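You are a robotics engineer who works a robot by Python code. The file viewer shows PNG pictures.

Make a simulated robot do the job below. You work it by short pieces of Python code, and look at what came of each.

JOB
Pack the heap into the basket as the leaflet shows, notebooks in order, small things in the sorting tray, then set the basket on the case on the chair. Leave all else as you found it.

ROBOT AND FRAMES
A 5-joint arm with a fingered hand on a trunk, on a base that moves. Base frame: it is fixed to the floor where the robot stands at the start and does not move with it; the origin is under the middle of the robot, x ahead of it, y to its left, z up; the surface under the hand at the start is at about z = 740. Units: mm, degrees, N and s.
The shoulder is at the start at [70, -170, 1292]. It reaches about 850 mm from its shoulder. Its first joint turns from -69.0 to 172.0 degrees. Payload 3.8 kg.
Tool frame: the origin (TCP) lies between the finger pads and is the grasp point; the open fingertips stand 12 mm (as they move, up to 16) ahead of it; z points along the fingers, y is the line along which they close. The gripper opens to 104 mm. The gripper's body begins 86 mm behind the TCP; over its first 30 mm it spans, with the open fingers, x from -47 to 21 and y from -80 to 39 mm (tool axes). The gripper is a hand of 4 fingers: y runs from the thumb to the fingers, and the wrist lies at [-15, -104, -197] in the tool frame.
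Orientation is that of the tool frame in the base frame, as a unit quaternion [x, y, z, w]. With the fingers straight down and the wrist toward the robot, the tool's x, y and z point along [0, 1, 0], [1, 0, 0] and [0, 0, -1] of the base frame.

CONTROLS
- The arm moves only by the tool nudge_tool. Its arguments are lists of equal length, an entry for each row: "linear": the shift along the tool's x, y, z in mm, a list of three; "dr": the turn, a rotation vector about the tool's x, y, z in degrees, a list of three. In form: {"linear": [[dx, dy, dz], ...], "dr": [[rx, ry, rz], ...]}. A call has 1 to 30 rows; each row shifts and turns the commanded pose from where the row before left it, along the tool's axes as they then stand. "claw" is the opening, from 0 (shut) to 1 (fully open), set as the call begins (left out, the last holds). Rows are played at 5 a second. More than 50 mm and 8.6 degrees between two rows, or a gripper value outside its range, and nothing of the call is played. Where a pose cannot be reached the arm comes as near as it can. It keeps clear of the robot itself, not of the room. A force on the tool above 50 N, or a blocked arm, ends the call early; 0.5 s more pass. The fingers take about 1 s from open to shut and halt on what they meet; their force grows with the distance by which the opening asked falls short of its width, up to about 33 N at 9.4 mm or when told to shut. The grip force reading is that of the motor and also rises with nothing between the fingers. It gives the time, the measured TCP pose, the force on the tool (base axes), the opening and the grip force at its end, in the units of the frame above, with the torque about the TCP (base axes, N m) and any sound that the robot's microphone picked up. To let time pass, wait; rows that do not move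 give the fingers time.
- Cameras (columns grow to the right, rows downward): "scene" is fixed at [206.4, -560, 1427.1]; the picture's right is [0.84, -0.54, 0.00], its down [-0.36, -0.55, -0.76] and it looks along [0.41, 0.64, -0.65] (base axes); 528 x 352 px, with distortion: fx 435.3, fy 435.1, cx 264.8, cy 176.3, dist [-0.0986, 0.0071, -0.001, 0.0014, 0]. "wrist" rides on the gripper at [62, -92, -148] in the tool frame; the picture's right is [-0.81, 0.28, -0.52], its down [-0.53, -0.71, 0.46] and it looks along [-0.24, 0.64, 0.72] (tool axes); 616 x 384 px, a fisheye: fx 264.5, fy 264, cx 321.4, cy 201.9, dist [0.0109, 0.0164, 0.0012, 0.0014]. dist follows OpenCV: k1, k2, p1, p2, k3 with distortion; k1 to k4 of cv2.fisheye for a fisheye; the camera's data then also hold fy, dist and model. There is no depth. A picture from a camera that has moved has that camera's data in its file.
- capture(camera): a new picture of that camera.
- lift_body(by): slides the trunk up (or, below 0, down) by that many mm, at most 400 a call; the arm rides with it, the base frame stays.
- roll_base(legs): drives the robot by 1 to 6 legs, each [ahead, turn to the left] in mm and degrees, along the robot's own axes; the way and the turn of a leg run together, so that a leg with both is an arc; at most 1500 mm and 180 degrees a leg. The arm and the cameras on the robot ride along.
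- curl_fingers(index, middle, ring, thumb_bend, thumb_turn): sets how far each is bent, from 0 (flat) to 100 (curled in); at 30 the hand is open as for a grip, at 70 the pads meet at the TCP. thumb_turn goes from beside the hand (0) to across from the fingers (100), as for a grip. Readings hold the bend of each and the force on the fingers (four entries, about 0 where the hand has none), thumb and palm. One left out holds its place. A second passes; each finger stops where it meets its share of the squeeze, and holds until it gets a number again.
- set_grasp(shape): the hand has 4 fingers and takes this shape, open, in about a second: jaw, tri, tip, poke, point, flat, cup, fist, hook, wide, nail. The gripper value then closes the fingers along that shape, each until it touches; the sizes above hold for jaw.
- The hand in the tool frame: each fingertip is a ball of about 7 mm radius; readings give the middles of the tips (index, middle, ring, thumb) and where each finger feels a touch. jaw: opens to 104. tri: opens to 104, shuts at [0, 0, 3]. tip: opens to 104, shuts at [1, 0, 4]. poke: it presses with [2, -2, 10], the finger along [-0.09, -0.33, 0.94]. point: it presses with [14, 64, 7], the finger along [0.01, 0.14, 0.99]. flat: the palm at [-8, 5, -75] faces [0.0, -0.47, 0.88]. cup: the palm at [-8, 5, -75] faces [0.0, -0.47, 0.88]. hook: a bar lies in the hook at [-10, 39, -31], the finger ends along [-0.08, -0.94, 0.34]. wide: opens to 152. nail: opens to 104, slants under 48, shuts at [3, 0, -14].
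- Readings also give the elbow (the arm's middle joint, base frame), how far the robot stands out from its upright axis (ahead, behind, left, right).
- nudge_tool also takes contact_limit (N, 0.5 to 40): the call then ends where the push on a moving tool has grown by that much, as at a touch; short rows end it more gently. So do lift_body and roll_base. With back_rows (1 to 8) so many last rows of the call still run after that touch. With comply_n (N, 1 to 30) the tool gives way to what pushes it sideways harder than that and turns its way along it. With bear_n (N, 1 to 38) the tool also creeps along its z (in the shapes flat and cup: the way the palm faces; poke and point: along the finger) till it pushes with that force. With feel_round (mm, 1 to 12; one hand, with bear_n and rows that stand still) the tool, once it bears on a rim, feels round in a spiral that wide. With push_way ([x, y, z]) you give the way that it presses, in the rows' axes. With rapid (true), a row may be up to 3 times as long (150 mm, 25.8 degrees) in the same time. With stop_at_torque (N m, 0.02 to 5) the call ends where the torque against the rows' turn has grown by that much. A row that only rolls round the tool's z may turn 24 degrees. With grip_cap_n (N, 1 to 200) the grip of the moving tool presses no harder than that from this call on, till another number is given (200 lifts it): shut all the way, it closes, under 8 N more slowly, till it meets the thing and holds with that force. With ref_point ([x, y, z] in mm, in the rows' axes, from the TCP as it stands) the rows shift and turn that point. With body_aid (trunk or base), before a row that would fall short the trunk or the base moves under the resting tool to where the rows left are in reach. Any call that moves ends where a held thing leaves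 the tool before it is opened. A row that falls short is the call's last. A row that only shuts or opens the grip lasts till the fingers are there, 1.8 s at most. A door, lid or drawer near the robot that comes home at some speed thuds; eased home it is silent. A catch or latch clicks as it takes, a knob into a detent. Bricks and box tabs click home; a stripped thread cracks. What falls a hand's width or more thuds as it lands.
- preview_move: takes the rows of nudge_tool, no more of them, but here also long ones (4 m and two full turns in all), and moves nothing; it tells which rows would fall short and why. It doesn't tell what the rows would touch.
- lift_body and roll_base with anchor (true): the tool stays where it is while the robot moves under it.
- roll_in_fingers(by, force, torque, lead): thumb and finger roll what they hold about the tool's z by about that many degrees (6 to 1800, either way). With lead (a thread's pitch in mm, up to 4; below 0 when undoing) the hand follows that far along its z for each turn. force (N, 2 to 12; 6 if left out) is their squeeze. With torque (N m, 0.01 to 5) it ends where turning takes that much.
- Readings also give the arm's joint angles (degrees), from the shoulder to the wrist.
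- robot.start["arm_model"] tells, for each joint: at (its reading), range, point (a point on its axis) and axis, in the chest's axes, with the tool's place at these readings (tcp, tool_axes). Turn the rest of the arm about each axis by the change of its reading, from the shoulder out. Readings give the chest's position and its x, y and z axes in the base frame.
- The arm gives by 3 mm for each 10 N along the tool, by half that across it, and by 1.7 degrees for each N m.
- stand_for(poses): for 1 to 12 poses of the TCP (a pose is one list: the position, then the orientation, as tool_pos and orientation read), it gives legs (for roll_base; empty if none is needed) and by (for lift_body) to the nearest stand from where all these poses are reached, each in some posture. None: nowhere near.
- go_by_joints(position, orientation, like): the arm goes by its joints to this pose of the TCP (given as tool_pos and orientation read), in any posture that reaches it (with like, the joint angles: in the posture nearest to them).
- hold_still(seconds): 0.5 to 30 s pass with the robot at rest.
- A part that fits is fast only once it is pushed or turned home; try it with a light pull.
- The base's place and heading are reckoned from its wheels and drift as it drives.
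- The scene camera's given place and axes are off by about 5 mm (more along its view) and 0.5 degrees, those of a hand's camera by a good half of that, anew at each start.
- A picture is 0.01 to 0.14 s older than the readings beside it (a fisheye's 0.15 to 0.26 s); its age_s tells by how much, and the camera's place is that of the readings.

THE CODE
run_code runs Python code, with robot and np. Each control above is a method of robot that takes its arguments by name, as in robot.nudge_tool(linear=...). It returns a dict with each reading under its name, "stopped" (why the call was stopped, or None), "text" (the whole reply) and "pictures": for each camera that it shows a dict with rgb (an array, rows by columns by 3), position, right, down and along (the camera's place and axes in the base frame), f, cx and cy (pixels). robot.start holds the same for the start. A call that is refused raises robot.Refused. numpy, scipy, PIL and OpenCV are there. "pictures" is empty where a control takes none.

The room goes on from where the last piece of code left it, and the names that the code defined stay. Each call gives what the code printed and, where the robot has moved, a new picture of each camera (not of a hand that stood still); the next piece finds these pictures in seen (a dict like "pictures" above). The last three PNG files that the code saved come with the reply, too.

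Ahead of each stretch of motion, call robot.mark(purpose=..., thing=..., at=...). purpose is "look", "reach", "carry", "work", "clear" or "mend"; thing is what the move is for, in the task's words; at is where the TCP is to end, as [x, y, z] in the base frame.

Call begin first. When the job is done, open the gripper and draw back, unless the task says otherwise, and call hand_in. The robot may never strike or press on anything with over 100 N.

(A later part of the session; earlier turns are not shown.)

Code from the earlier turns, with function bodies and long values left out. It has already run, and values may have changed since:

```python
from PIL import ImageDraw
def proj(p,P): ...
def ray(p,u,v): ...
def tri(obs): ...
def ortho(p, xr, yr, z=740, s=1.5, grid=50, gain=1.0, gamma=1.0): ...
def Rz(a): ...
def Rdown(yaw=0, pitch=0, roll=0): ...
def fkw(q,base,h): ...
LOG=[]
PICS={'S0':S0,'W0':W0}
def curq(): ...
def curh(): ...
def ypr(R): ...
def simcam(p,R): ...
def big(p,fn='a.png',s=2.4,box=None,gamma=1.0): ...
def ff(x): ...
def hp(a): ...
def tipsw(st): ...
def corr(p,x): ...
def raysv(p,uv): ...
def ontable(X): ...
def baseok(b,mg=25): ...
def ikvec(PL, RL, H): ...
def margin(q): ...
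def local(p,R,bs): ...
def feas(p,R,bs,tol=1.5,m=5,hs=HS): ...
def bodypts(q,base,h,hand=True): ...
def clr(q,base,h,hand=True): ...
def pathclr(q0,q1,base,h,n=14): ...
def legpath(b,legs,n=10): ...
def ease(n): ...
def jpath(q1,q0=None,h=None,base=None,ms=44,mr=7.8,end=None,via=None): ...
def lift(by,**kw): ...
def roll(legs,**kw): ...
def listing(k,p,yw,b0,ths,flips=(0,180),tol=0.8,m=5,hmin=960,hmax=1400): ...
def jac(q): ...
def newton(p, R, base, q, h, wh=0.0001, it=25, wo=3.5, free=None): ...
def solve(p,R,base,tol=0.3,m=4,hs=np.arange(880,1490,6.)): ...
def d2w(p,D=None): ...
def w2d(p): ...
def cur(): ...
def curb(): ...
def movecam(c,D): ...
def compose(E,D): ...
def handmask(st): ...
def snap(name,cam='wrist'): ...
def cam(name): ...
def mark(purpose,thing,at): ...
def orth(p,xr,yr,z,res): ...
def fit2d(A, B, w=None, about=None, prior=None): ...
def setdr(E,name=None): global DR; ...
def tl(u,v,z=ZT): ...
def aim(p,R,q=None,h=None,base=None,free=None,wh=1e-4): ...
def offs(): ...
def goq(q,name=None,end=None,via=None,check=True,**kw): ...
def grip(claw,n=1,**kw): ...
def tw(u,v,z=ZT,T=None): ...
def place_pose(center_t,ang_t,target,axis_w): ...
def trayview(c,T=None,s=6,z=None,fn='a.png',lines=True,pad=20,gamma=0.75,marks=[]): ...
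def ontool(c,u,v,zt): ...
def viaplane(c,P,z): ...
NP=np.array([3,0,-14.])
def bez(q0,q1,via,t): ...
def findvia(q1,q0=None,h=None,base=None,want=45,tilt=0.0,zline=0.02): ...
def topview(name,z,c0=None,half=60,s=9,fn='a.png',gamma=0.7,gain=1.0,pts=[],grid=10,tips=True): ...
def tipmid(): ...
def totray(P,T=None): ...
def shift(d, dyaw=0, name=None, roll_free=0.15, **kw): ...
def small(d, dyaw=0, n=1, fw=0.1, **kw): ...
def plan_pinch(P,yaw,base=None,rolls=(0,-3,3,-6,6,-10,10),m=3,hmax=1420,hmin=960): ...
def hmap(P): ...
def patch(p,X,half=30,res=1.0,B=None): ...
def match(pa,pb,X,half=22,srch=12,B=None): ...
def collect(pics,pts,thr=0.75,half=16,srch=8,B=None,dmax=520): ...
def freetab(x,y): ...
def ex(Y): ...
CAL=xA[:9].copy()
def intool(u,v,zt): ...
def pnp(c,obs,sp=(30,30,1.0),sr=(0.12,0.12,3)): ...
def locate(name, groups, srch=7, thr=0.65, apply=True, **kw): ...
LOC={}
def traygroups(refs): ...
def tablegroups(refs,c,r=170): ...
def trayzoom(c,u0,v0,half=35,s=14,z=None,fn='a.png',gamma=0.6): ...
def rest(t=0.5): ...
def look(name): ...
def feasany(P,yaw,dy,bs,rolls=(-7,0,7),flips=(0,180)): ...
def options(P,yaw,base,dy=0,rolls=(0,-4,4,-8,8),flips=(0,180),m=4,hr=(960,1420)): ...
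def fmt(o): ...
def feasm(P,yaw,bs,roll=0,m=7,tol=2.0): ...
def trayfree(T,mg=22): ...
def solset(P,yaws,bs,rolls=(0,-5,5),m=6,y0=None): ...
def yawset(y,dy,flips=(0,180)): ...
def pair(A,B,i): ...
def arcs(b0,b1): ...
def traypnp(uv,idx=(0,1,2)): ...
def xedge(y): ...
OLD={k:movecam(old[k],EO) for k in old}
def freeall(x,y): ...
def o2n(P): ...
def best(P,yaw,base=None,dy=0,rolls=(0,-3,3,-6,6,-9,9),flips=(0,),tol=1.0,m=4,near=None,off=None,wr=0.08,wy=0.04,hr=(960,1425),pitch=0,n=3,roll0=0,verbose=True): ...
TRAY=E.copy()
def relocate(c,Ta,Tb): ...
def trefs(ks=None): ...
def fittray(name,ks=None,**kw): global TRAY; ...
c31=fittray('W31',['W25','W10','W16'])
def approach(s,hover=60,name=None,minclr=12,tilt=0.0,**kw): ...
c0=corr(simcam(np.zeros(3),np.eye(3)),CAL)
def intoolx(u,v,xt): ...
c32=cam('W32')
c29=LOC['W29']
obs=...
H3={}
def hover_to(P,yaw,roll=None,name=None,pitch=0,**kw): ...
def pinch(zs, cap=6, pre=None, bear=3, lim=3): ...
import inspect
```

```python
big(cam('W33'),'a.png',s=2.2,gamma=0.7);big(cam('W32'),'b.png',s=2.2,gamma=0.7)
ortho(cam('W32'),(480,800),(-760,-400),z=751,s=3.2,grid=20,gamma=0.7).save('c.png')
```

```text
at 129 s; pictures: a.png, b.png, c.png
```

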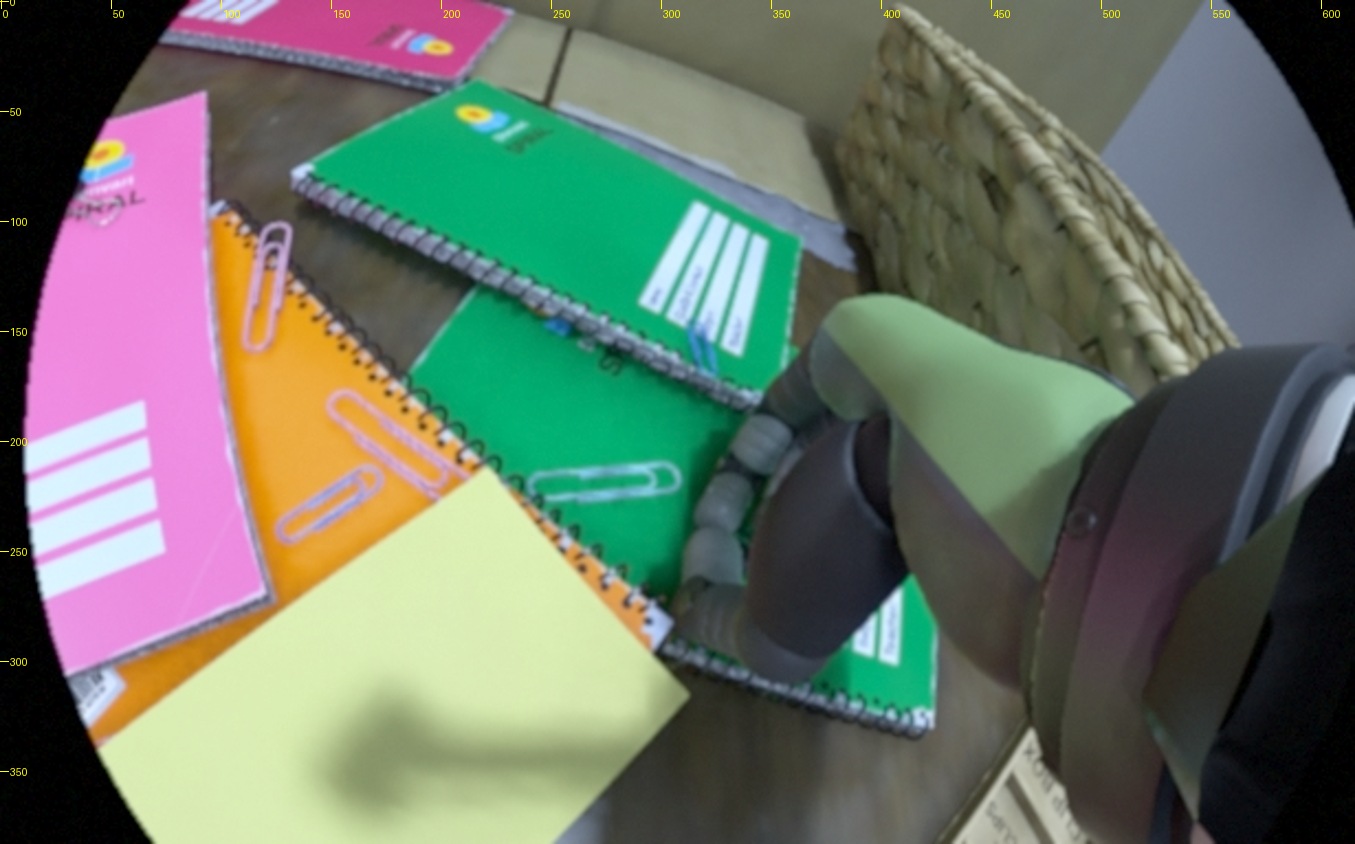

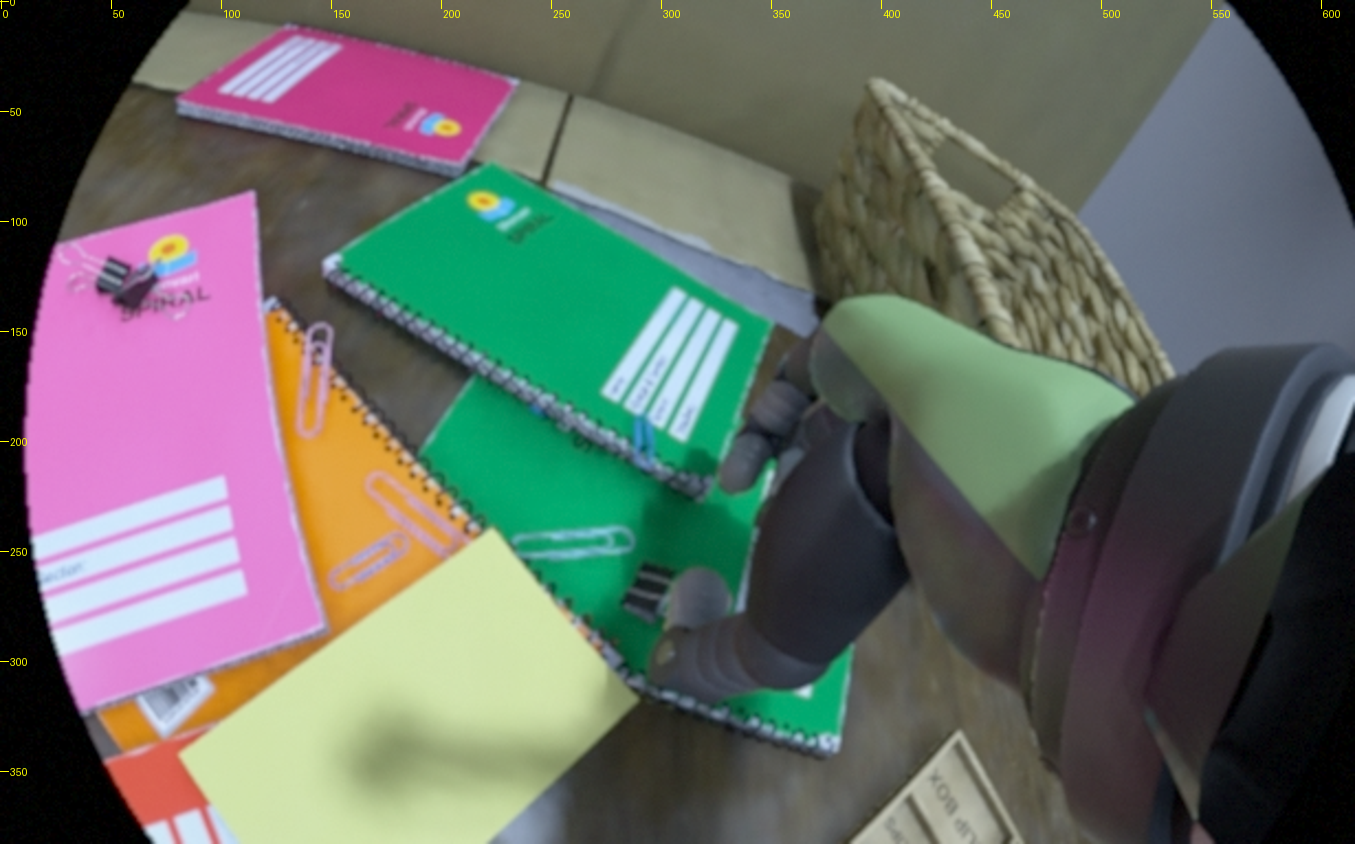

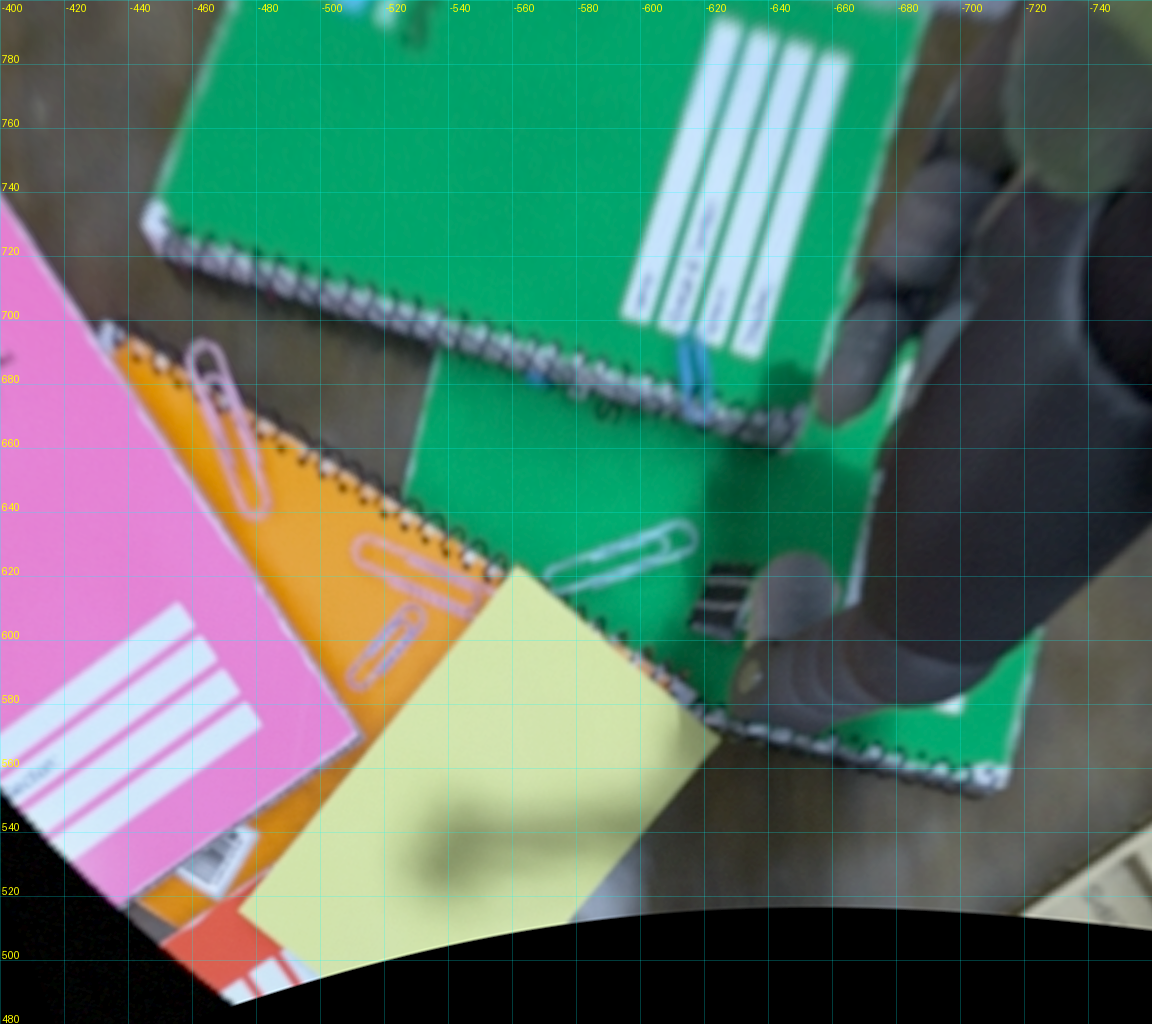

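```python
mark('mend','binder clip',cur()[0]+[0,0,65])
lift(65);look('W34')
big(cam('W34'),'a.png',s=2.2,gamma=0.7)
topview('W34',752,c0=(610,-635),half=70,s=8,fn='b.png')
```

```text
t 129.9 p [ 613.9 -628.2  805. ] ypr [-18.4   0.    5.9] q [-52.5  80.8  86.6  -9.1 107.1] h 1284.1 base [ 200.1 -123.1   10.1] F [0.2, 0.1, 0.9] M [0.02, 0.01, 0.0] w 0.0 gf 6.4 ff [0.0, 0.0, 0.0, 0.0, 0.0, 0.1] stop None
tips [ 619.8 -626.2  818.3] [ 609.3 -625.9  818.6] mid [ 614.6 -626.   818.5]
at 130 s; pictures: scene, wrist, a.png, b.png
```

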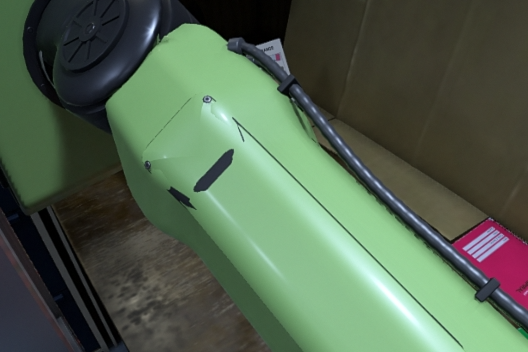

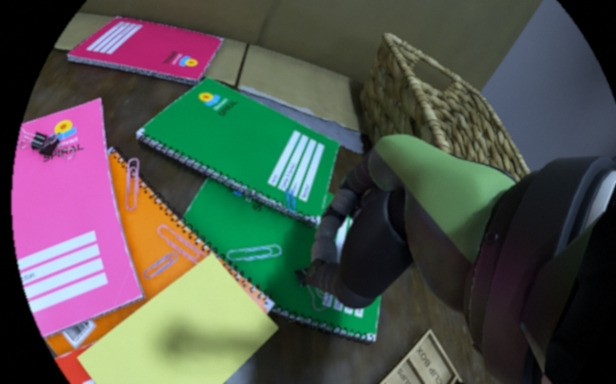

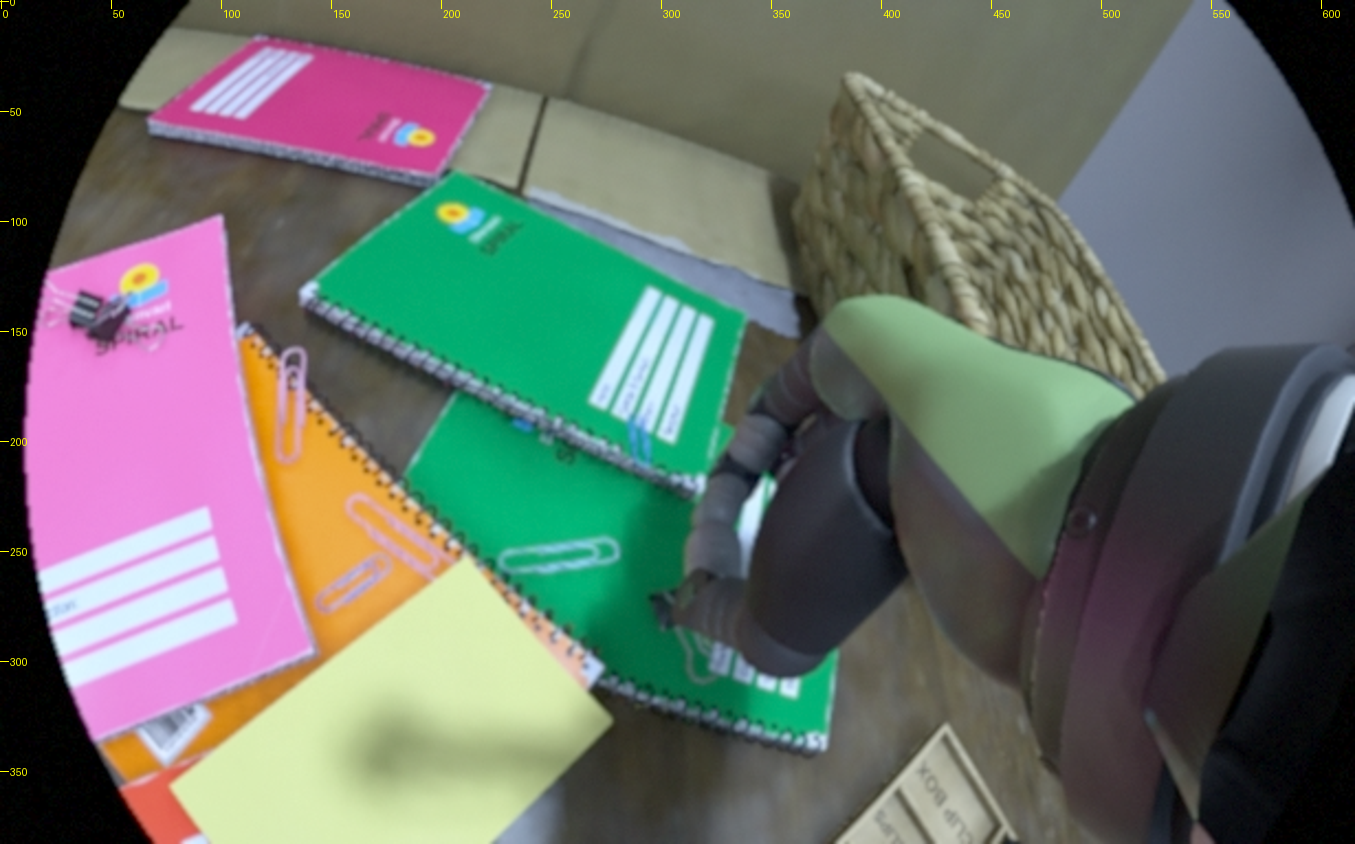

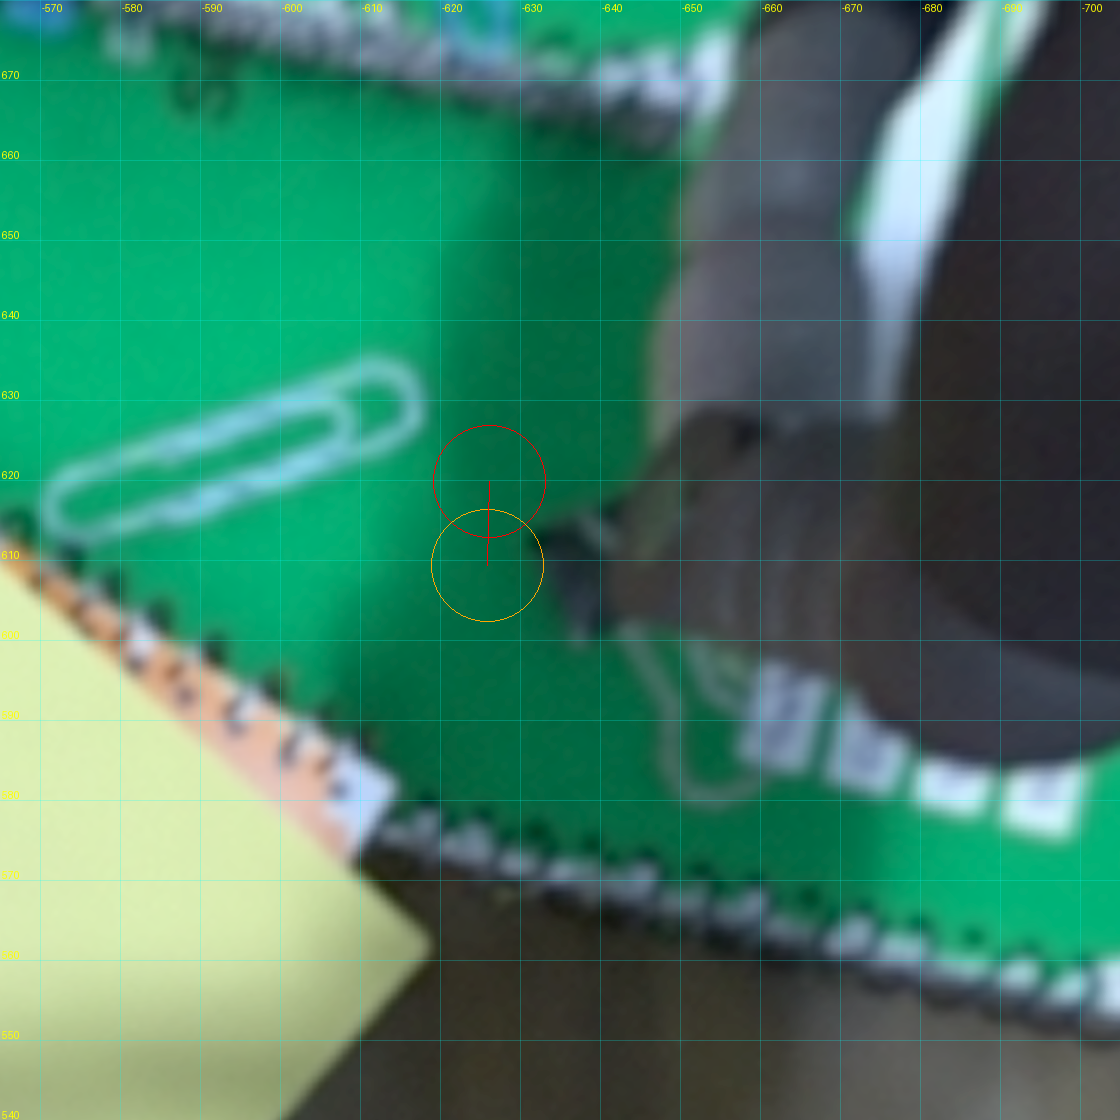

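```python
topview('W34',752,c0=(605,-645),half=35,s=16,fn='b.png',gamma=0.5,grid=5)
S=best((608,-643,755.5),-62,dy=0)
S2=best(tw(44.5,107,757),TRAY[2])
S3=best(tw(93.4,107,757),TRAY[2])
print(robot.start['text'][:1500])
```

```text
tips [ 619.8 -626.2  818.3] [ 609.3 -625.9  818.6] mid [ 614.6 -626.   818.5]
   1.1 yaw -62(+0) roll 0 h 1392 m 49 q [-5, 36, 52, -37, 79] err 0.1
   0.7 yaw -55(+0) roll 0 h 1312 m 16 q [-49, 58, 85, -35, 111] err 0.3
   0.7 yaw -55(+0) roll 6 h 1284 m 13 q [-52, 65, 79, -23, 123] err 0.0
   2.0 yaw -55(+0) roll -9 h 1424 m 32 q [-9, 38, 34, -20, 71] err 0.0
clock: 0.0
tool_pos: [439.7, -438.8, 903.2]
orientation: [0.707, 0.708, 0.001, -0.001]
force: [-0.7, -0.3, 0.2]
moment: [-0.02, 0.01, 0.02]
gripper_width: 103.6
gripper_force: 0.1
shape: jaw
bend: [30.0, 30.0, 30.0, 30.0, 97.0]
finger forces: [0.0, 0.0, 0.0, 0.0, 0.0, 0.0]
fingertips: [[6.5, 58.6, 3.4], [-10.9, 59.5, 4.4], [-27.5, 58.7, -0.3], [-0.2, -58.2, 1.8]]
joint angles: [-53.0, 108.9, 0.0, 104.0, 0.0, -13.9, 108.9]
elbow: [174.7, -491.8, 1334.2]
trunk travel left (down, up): [-744.0, 196.0]
robot x, y, heading: [-0.2, 3.5, -0.0]
stands out: [516.0, 272.0, 309.0, 560.0]
chest position: [0.3, 0.2, 1291.3]
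chest axes: [[1.0, 0.0, 0.0], [0.0, 1.0, 0.0003], [0.0, -0.0003, 1.0]]
at 130 s; pictures: b.png
```

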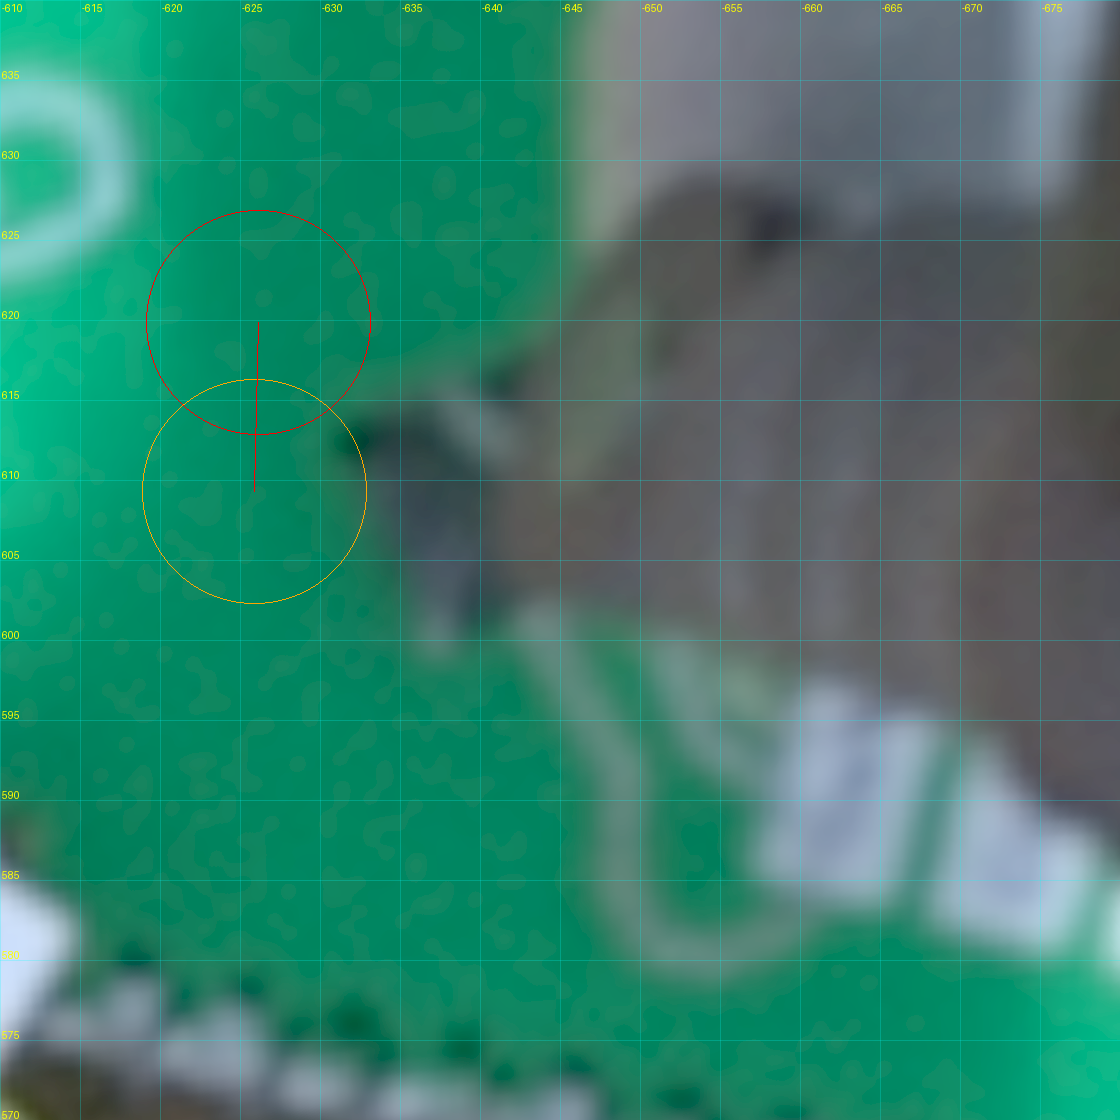

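```python
for yw in (-50,-55,-60,-65):
    print(yw);best((608,-643,755.5),yw,rolls=(0,3,6,9,12,-3,-6),n=4)
```

```text
-50
   1.5 yaw -50(+0) roll -3 h 1420 m 35 q [0, 34, 37, -22, 64] err 0.1
-55
   1.2 yaw -55(+0) roll 0 h 1416 m 37 q [-1, 35, 40, -24, 70] err 0.1
-60
   1.1 yaw -60(+0) roll 0 h 1400 m 46 q [-4, 36, 48, -33, 76] err 0.1
-65
   1.1 yaw -65(+0) roll 0 h 1388 m 51 q [-5, 37, 53, -40, 81] err 0.1
at 130 s; pictures: none, as the robot has not moved
```

```python
S=best((608,-643,755.5),-63);s=S[0]
mark('mend','binder clip',s['p'])
approach(s,hover=50,name='W35',claw=0.30,grip_cap_n=6)
big(cam('W35'),'a.png',s=2.2,gamma=0.7)
topview('W35',753,half=35,s=16,fn='b.png',gamma=0.5,grid=5)
```

```text
1.1 yaw -63(+0) roll 0 h 1392 m 49 q [-5, 36, 52, -37, 79] err 0.1
via [-0.4 -5.8  5.6  2.2  0.1] clear [185, 176, 165, 154, 142, 100, 116, 102, 88, 74, 61, 47, 35, 24, 13] tilt 12.5
t 132.8 p [ 613.4 -629.1  963.2] ypr [-18.4   0.    5.9] q [-52.4  80.8  86.5  -9.  107. ] h 1441.2 base [ 202.5 -122.4   10.1] F [-0.3, -0.5, 0.6] M [0.01, 0.03, 0.0] w 0.0 gf 6.3 ff [0.0, 0.0, 0.0, 0.0, 0.0, 0.0] stop None
t 135.2 p [ 607.7 -641.4  790.2] ypr [-62.8  -0.1   0.2] q [ -5.1  36.3  51.8 -37.3  79.4] h 1440.3 base [ 199.8 -123.1   10.1] F [0.1, 1.0, 0.6] M [-0.05, 0.0, -0.03] w 31.3 gf 0.0 ff [0.0, 0.0, 0.0, 0.0, 0.0, 0.1] stop None
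    ["joints allow a turn about the tool's z of: [0.0, 0.0]"]
tips [ 620.2 -660.8  804.4] [ 598.3 -620.6  805.5] mid [ 609.2 -640.7  805. ]
at 136 s; pictures: scene, wrist, a.png, b.png
```

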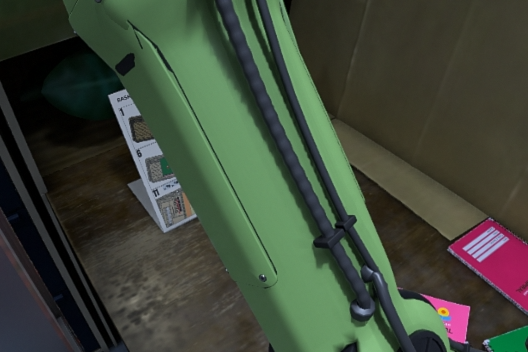

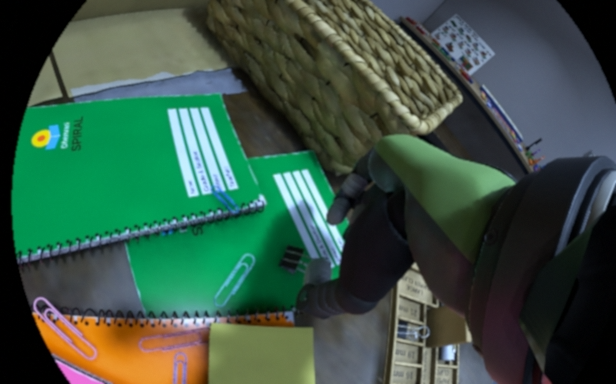

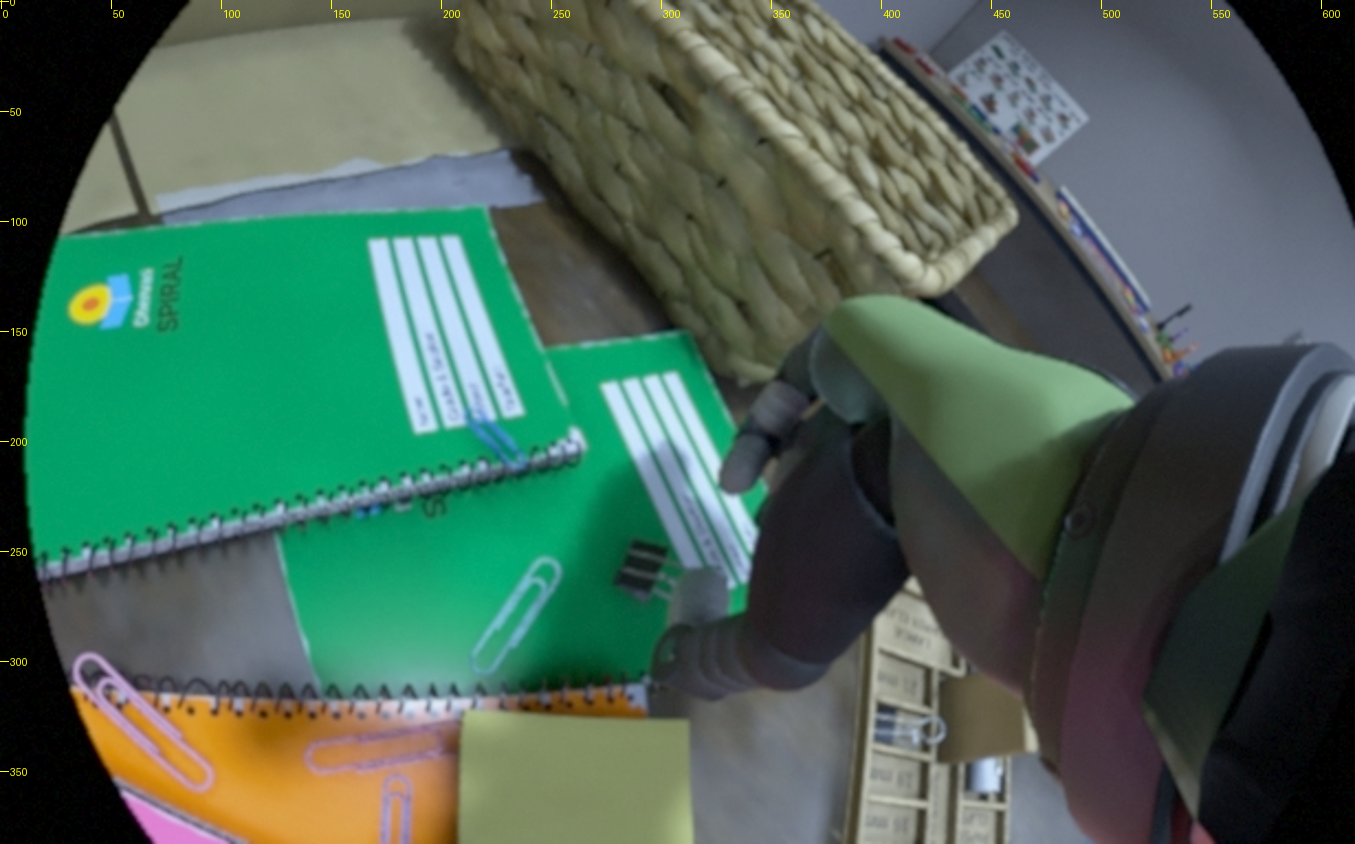

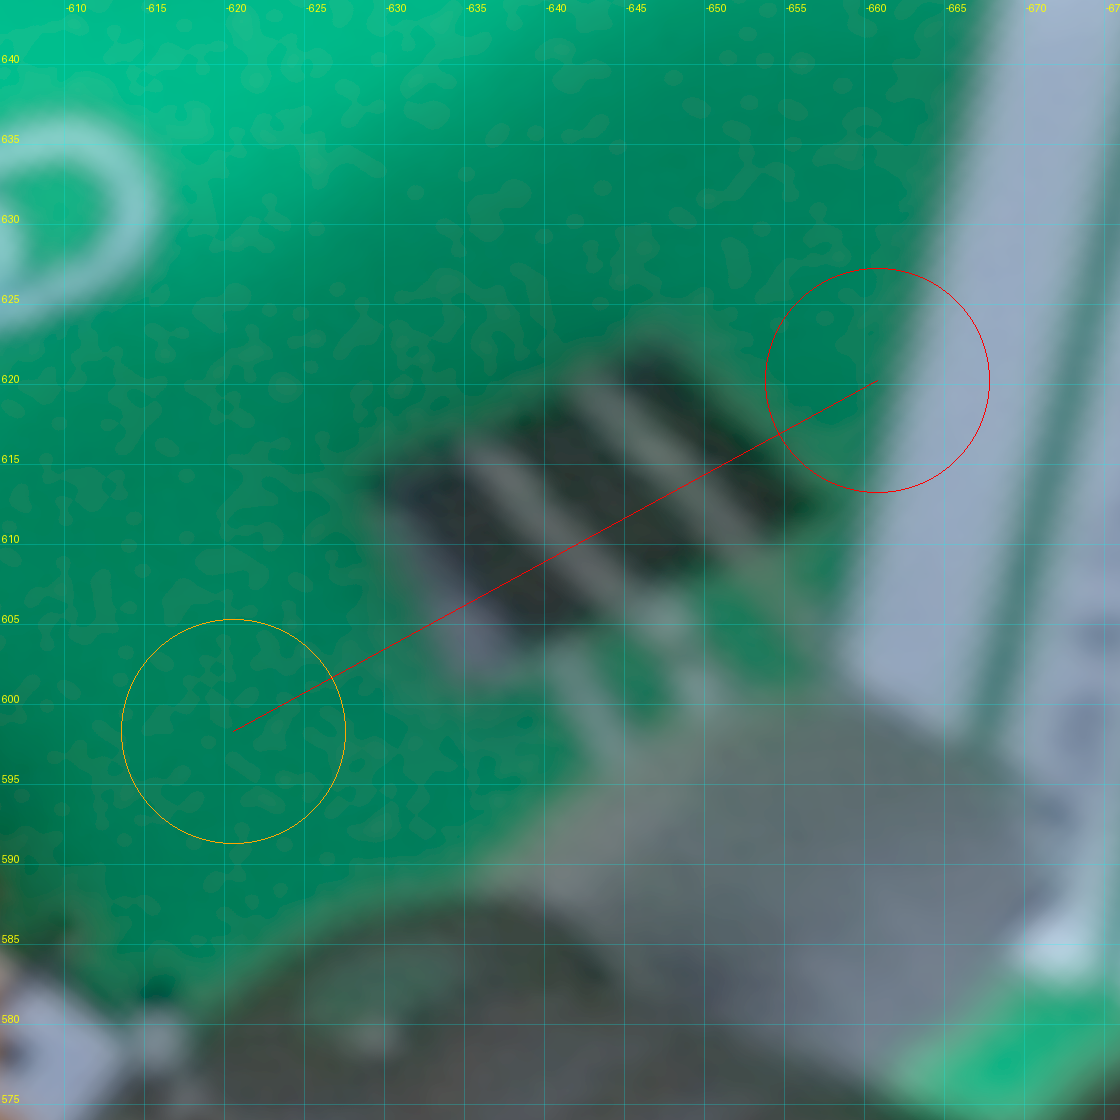

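```python
for l in LOG:
    if l.get('shape')=='nail' and l['gripper_width']<22 and l['clock']>95:
        ks=[k for k in l if 'touch' in k or 'feel' in k]
        print(l['clock'],l['tool_pos'],l['gripper_width'],l['gripper_force'],l['force'],l['fingertips'][0],l['fingertips'][3],[l[k] for k in ks])
print(LOG[-1].keys())
```

```text
128.1 [585.9, -649.7, 740.6] 4.4 0.0 [0.1, -0.1, 2.4] [3.4, 6.4, -14.5] [2.0, -11.7, -15.1] [[[3.4, 7.9, -7.3], None, None, [-1.0, -6.5, -6.6]]]
128.6 [585.8, -649.7, 740.7] 0.0 2.4 [0.0, 0.1, 2.8] [4.4, 4.0, -13.8] [2.4, -7.9, -14.9] []
129.9 [585.1, -648.5, 805.0] 0.0 6.4 [0.2, 0.1, 0.9] [4.9, 3.6, -13.8] [1.9, -6.5, -14.4] []
130.5 [586.5, -648.7, 804.1] 0.0 5.8 [-0.5, 0.5, 0.1] [4.9, 3.6, -13.8] [1.9, -6.5, -14.4] []
132.8 [584.5, -649.4, 963.2] 0.0 6.3 [-0.3, -0.5, 0.6] [4.9, 3.6, -13.8] [1.9, -6.5, -14.4] []
dict_keys(['stopped', 'text', 'clock', 'tool_pos', 'orientation', 'force', 'mean force', 'moment', 'gripper_width', 'gripper_force', 'shape', 'bend', 'finger forces', 'fingertips', 'joint angles', 'elbow', 'trunk travel left (down, up)', 'robot x, y, heading', 'stands out', 'chest position', 'chest axes'])
at 136 s; pictures: none, as the robot has not moved
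```

```python
for l in LOG:
    if l.get('shape')=='nail':
        ks=[k for k in l if 'touch' in k or 'feel' in k]
        print(l['clock'],l['tool_pos'],l['gripper_width'],l['gripper_force'],l['force'],l['fingertips'][0],l['fingertips'][3],[l[k] for k in ks])
print([ (k,PICS[k]['st']['clock']) for k in PICS])
```

```text
37.2 [540.3, -119.8, 831.8] 98.8 0.1 [0.5, 0.0, -0.2] [1.2, 57.7, 2.7] [0.2, -59.2, 2.2] []
41.5 [345.4, -154.8, 921.4] 22.1 0.0 [0.2, 0.0, -0.1] [3.3, 18.1, -13.3] [1.9, -18.3, -14.5] []
43.5 [344.1, -156.1, 788.6] 22.1 0.0 [1.4, -0.1, 0.1] [3.3, 18.1, -13.3] [1.9, -18.3, -14.5] []
44.7 [344.6, -155.2, 742.8] 22.1 0.1 [0.1, 0.9, 0.1] [3.3, 18.1, -13.3] [1.9, -18.3, -14.5] []
46.2 [346.4, -157.0, 734.1] 22.1 0.1 [1.7, 0.2, 2.2] [3.3, 18.1, -13.3] [1.9, -18.3, -14.5] [[[6.8, 13.9, -6.7], None, None, None]]
48.3 [346.4, -157.2, 733.8] 6.7 8.0 [1.0, 0.0, 3.0] [3.4, 9.3, -15.5] [3.5, -11.3, -15.1] [[[3.7, 6.6, -9.5], None, None, [2.4, -6.1, -13.3]]]
51.1 [346.5, -154.9, 925.3] 5.9 8.0 [-0.1, 0.3, -0.2] [5.8, 8.7, -13.5] [3.5, -11.3, -15.1] [[[3.0, 2.8, -11.6], None, None, [2.9, -5.7, -14.2]]]
55.0 [538.4, -144.8, 801.5] 5.2 7.9 [-0.1, -0.1, -0.3] [5.8, 8.7, -13.5] [2.8, -10.6, -14.7] [[[2.7, 2.7, -12.6], None, None, [2.7, -6.4, -12.3]]]
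56.2 [537.8, -144.4, 759.6] 5.0 7.9 [0.3, -0.3, -0.8] [5.8, 8.7, -13.5] [2.8, -10.6, -14.7] [[[3.3, 3.0, -10.9], None, None, [2.7, -5.7, -13.5]]]
57.6 [540.5, -142.9, 750.2] 5.1 8.0 [0.8, 0.2, 1.2] [5.8, 8.7, -13.5] [3.9, -11.7, -15.4] [[[2.9, 5.1, -11.4], None, None, [3.3, -6.8, -12.9]]]
58.6 [538.8, -143.8, 752.9] 16.6 0.0 [0.1, 0.2, 0.7] [3.6, 14.4, -14.4] [3.0, -17.0, -15.4] []
60.0 [539.8, -144.1, 821.5] 16.9 0.1 [-0.2, 0.3, 0.4] [3.6, 14.4, -14.4] [3.0, -17.0, -15.4] []
62.9 [255.5, 97.2, 1031.9] 31.2 0.0 [0.2, 0.3, 0.7] [2.5, 22.7, -14.6] [1.9, -23.8, -15.4] []
66.3 [256.4, 95.6, 785.5] 31.2 0.1 [-1.1, 0.0, -0.1] [2.5, 22.7, -14.6] [1.9, -23.8, -15.4] []
67.0 [253.3, 103.6, 789.5] 29.1 0.1 [-0.2, -0.1, -0.3] [1.8, 20.8, -14.4] [1.8, -19.6, -15.6] []
68.2 [252.0, 103.3, 740.6] 28.8 0.0 [0.5, -0.4, -0.1] [2.3, 21.8, -14.1] [2.0, -21.8, -15.2] []
69.5 [252.6, 104.6, 734.1] 29.3 0.1 [-0.1, -0.1, 1.0] [2.2, 21.1, -13.7] [2.0, -21.8, -15.2] [[[6.0, 17.0, -7.1], None, None, None]]
71.8 [252.8, 102.9, 733.7] 14.1 6.0 [1.2, 0.5, 4.3] [3.0, 14.2, -14.4] [2.7, -15.6, -14.9] [[[3.0, 9.2, -11.1], None, None, [2.9, -10.2, -13.5]]]
75.8 [252.9, 103.9, 1055.5] 11.7 5.1 [0.1, -0.2, 0.9] [3.5, 13.2, -13.7] [2.7, -15.6, -14.9] [[[2.1, 9.8, -7.8], None, None, [4.1, -9.7, -9.6]]]
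80.8 [490.5, -44.9, 798.9] 11.7 5.0 [0.7, 0.1, 0.3] [3.5, 13.2, -13.7] [2.7, -15.6, -14.9] [[[2.2, 9.4, -7.1], None, None, [4.2, -10.0, -8.3]]]
81.5 [489.0, -42.0, 809.4] 11.7 4.9 [0.4, 0.1, 0.7] [3.5, 13.2, -13.7] [2.7, -15.6, -14.9] [[[2.0, 8.5, -7.8], None, None, [3.5, -9.3, -8.9]]]
82.7 [489.2, -40.6, 750.4] 11.8 5.3 [-0.1, 0.3, 0.8] [3.5, 13.2, -13.7] [2.8, -14.3, -15.1] [[[4.7, 9.2, -8.0], None, None, [2.7, -9.2, -8.9]]]
83.7 [488.9, -39.4, 747.5] 11.4 5.2 [-0.5, 0.5, 1.2] [3.9, 12.1, -13.9] [3.1, -14.8, -13.8] [[[4.9, 8.3, -8.4], None, None, [3.6, -11.1, -7.7]]]
84.3 [490.2, -39.7, 748.4] 11.3 5.5 [-0.6, -0.3, 0.5] [3.9, 12.1, -13.9] [3.1, -14.8, -13.8] [[[4.2, 8.1, -7.4], None, None, [3.2, -11.2, -8.4]]]
85.6 [490.4, -39.6, 748.3] 20.5 0.1 [-0.3, 0.0, 0.1] [3.5, 17.4, -13.9] [2.2, -19.4, -15.4] []
86.6 [490.7, -38.9, 810.7] 20.4 0.0 [0.5, -0.4, 0.0] [3.5, 17.4, -13.9] [1.7, -18.0, -15.6] []
87.1 [490.4, -39.7, 809.7] 20.4 0.0 [-1.0, 0.4, 0.8] [3.5, 17.4, -13.9] [1.7, -18.0, -15.6] []
118.9 [422.6, -750.9, 847.5] 96.4 0.0 [-0.3, -0.1, 0.6] [0.1, 56.0, 2.4] [-0.1, -57.9, 2.0] []
121.7 [582.2, -645.1, 839.4] 32.1 0.1 [0.7, -0.1, -0.2] [1.6, 23.1, -13.8] [2.0, -24.1, -14.7] []
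122.8 [583.5, -645.2, 797.0] 32.1 0.0 [-0.7, 0.7, 0.3] [1.6, 23.1, -13.8] [2.0, -24.1, -14.7] []
123.3 [583.6, -645.4, 796.8] 32.1 0.1 [0.0, -0.2, -0.1] [1.6, 23.1, -13.8] [2.0, -24.1, -14.7] []
124.1 [586.0, -648.8, 798.8] 27.5 0.0 [-0.5, -0.1, 0.8] [3.0, 18.9, -13.9] [2.1, -20.2, -15.2] []
125.3 [586.4, -649.9, 749.5] 27.1 0.1 [0.5, -1.6, 1.0] [2.7, 20.2, -13.9] [2.1, -21.8, -15.8] [[None, None, None, [6.6, -35.0, -13.1]]]
126.8 [585.8, -649.8, 740.8] 29.1 0.1 [-0.1, -1.7, 2.9] [2.7, 20.2, -13.9] [2.1, -21.8, -15.8] [[[4.2, 18.7, -6.9], None, None, [1.0, -25.1, -9.9]]]
128.1 [585.9, -649.7, 740.6] 4.4 0.0 [0.1, -0.1, 2.4] [3.4, 6.4, -14.5] [2.0, -11.7, -15.1] [[[3.4, 7.9, -7.3], None, None, [-1.0, -6.5, -6.6]]]
128.6 [585.8, -649.7, 740.7] 0.0 2.4 [0.0, 0.1, 2.8] [4.4, 4.0, -13.8] [2.4, -7.9, -14.9] []
129.9 [585.1, -648.5, 805.0] 0.0 6.4 [0.2, 0.1, 0.9] [4.9, 3.6, -13.8] [1.9, -6.5, -14.4] []
130.5 [586.5, -648.7, 804.1] 0.0 5.8 [-0.5, 0.5, 0.1] [4.9, 3.6, -13.8] [1.9, -6.5, -14.4] []
132.8 [584.5, -649.4, 963.2] 0.0 6.3 [-0.3, -0.5, 0.6] [4.9, 3.6, -13.8] [1.9, -6.5, -14.4] []
135.2 [578.4, -661.5, 790.2] 31.3 0.0 [0.1, 1.0, 0.6] [2.5, 22.9, -13.9] [1.4, -22.9, -15.0] []
135.7 [578.3, -661.7, 790.5] 31.3 0.1 [0.2, 0.1, 0.1] [2.5, 22.9, -13.9] [1.4, -22.9, -15.0] []
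Traceback (most recent call last):
  File "code93", line 5, in <module>
    print([ (k,PICS[k]['st']['clock']) for k in PICS])
               ~~~~~~~^^^^^^
KeyError: 'st'
at 136 s; pictures: none, as the robot has not moved
```

```python
def overlay(name,segs,box,s=12,fn='a.png',gamma=0.55,tips=True,c=None):
    c=cam(name) if c is None else c;im=big(c,fn,s=s,box=box,gamma=gamma);d=ImageDraw.Draw(im,'RGBA')
    f=lambda P:tuple((proj(c,P)+.5-box[:2])*s)
    for a,b in segs: d.line([f(np.array(a)+(np.array(b)-a)*t) for t in np.linspace(0,1,6)],fill=(255,0,0,200))
    if tips:
        for t in [d2w(t,PICS[name]['DR']) for t in tipsw(PICS[name]['st'])][::3]:
            v=t-c['position'];v/=np.linalg.norm(v);e1=np.cross(v,[0,0,1]);e1/=np.linalg.norm(e1);e2=np.cross(v,e1)
            d.line([f(t+7*(np.cos(a)*e1+np.sin(a)*e2)) for a in np.linspace(0,6.3,30)],fill=(0,255,255,200))
    im.save(fn)
def wedge(x,y,z,yaw,w=19,dep=12.5,hh=8.5,up=(0,0,1)):
    # x,y: middle of the spine's foot ; yaw: closing direction ; the jaw lies toward yaw+90
    n=np.array(up,float)/np.linalg.norm(up);a=Rz(yaw)@[1.,0,0];a-=n*(a@n);a/=np.linalg.norm(a);b=np.cross(n,a);o=np.array([x,y,z],float)
    T=[o,o+b*dep+n*1,o+n*hh+b*1.5];S=[]
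    for sg in (-1,1): S+=[(T[i]+a*sg*w/2,T[(i+1)%3]+a*sg*w/2) for i in range(3)]
    return S+[(t-a*w/2,t+a*w/2) for t in T]
overlay('W35',wedge(606.3,-646.4,748.5,-64),(265,200,355,290))
```

```text
at 136 s; pictures: a.png
```

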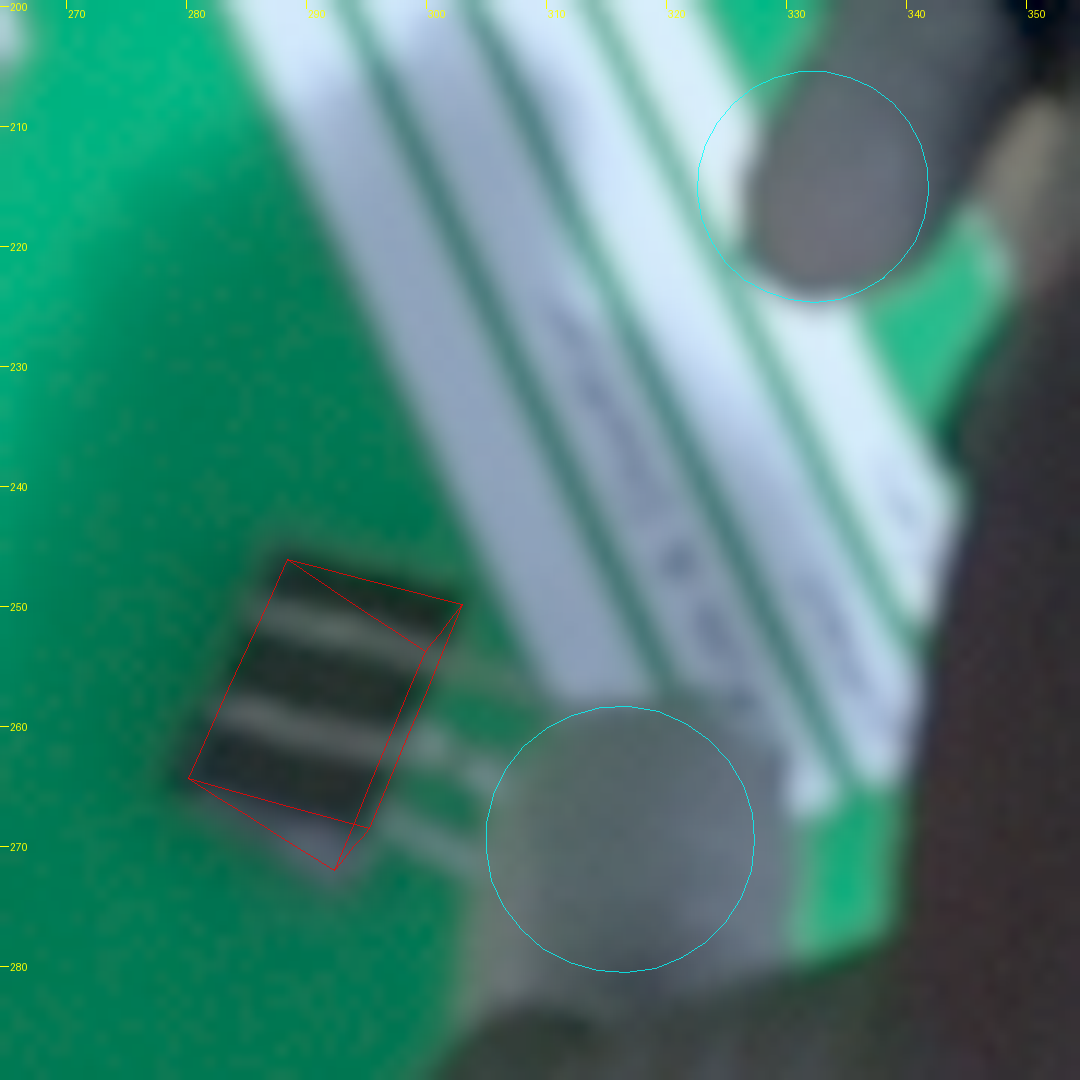

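```python
tgt=np.array([609.9,-644.5])
d=tgt-tipmid()[:2];print(d)
small((d[0],d[1],0),dyaw=-1,claw=0.30)
lift(748.5+7+12-tipmid()[2]);look('W36');print(tipmid())
overlay('W36',wedge(606.3,-646.4,748.5,-64,w=21,dep=13.5,hh=9.5),(265,195,355,285))
topview('W36',750,half=35,s=16,fn='b.png',gamma=0.5,grid=5)
```

```text
[ 0.7 -3.8]
small: lean [-0.  -0.2  0. ] err 0.01
t 136.3 p [ 609.1 -646.9  793.3] ypr [-63.8  -0.2  -0.5] q [ -4.2  36.3  50.8 -38.2  79.2] h 1440.3 base [ 200.3 -123.    10.1] F [0.4, 0.1, -0.2] M [0.01, 0.02, -0.01] w 31.3 gf 0.1 ff [0.0, 0.0, 0.0, 0.0, 0.1, 0.1] stop None
    ["joints allow a turn about the tool's z of: [0.0, 0.0]"]
t 137.4 p [ 607.7 -646.2  751.3] ypr [-63.7  -0.2  -0.5] q [ -4.1  36.3  50.7 -38.1  79.2] h 1402.9 base [ 201.4 -122.3   10.1] F [-0.5, -0.8, 0.3] M [-0.01, -0.02, -0.01] w 31.3 gf 0.0 ff [0.1, 0.0, 0.0, 0.0, 0.1, 0.1] stop None
[ 609.4 -644.8  765.5]
tips [ 620.4 -665.6  764.9] [ 598.5 -624.   766.2] mid [ 609.4 -644.8  765.5]
at 138 s; pictures: scene, wrist, a.png, b.png
```

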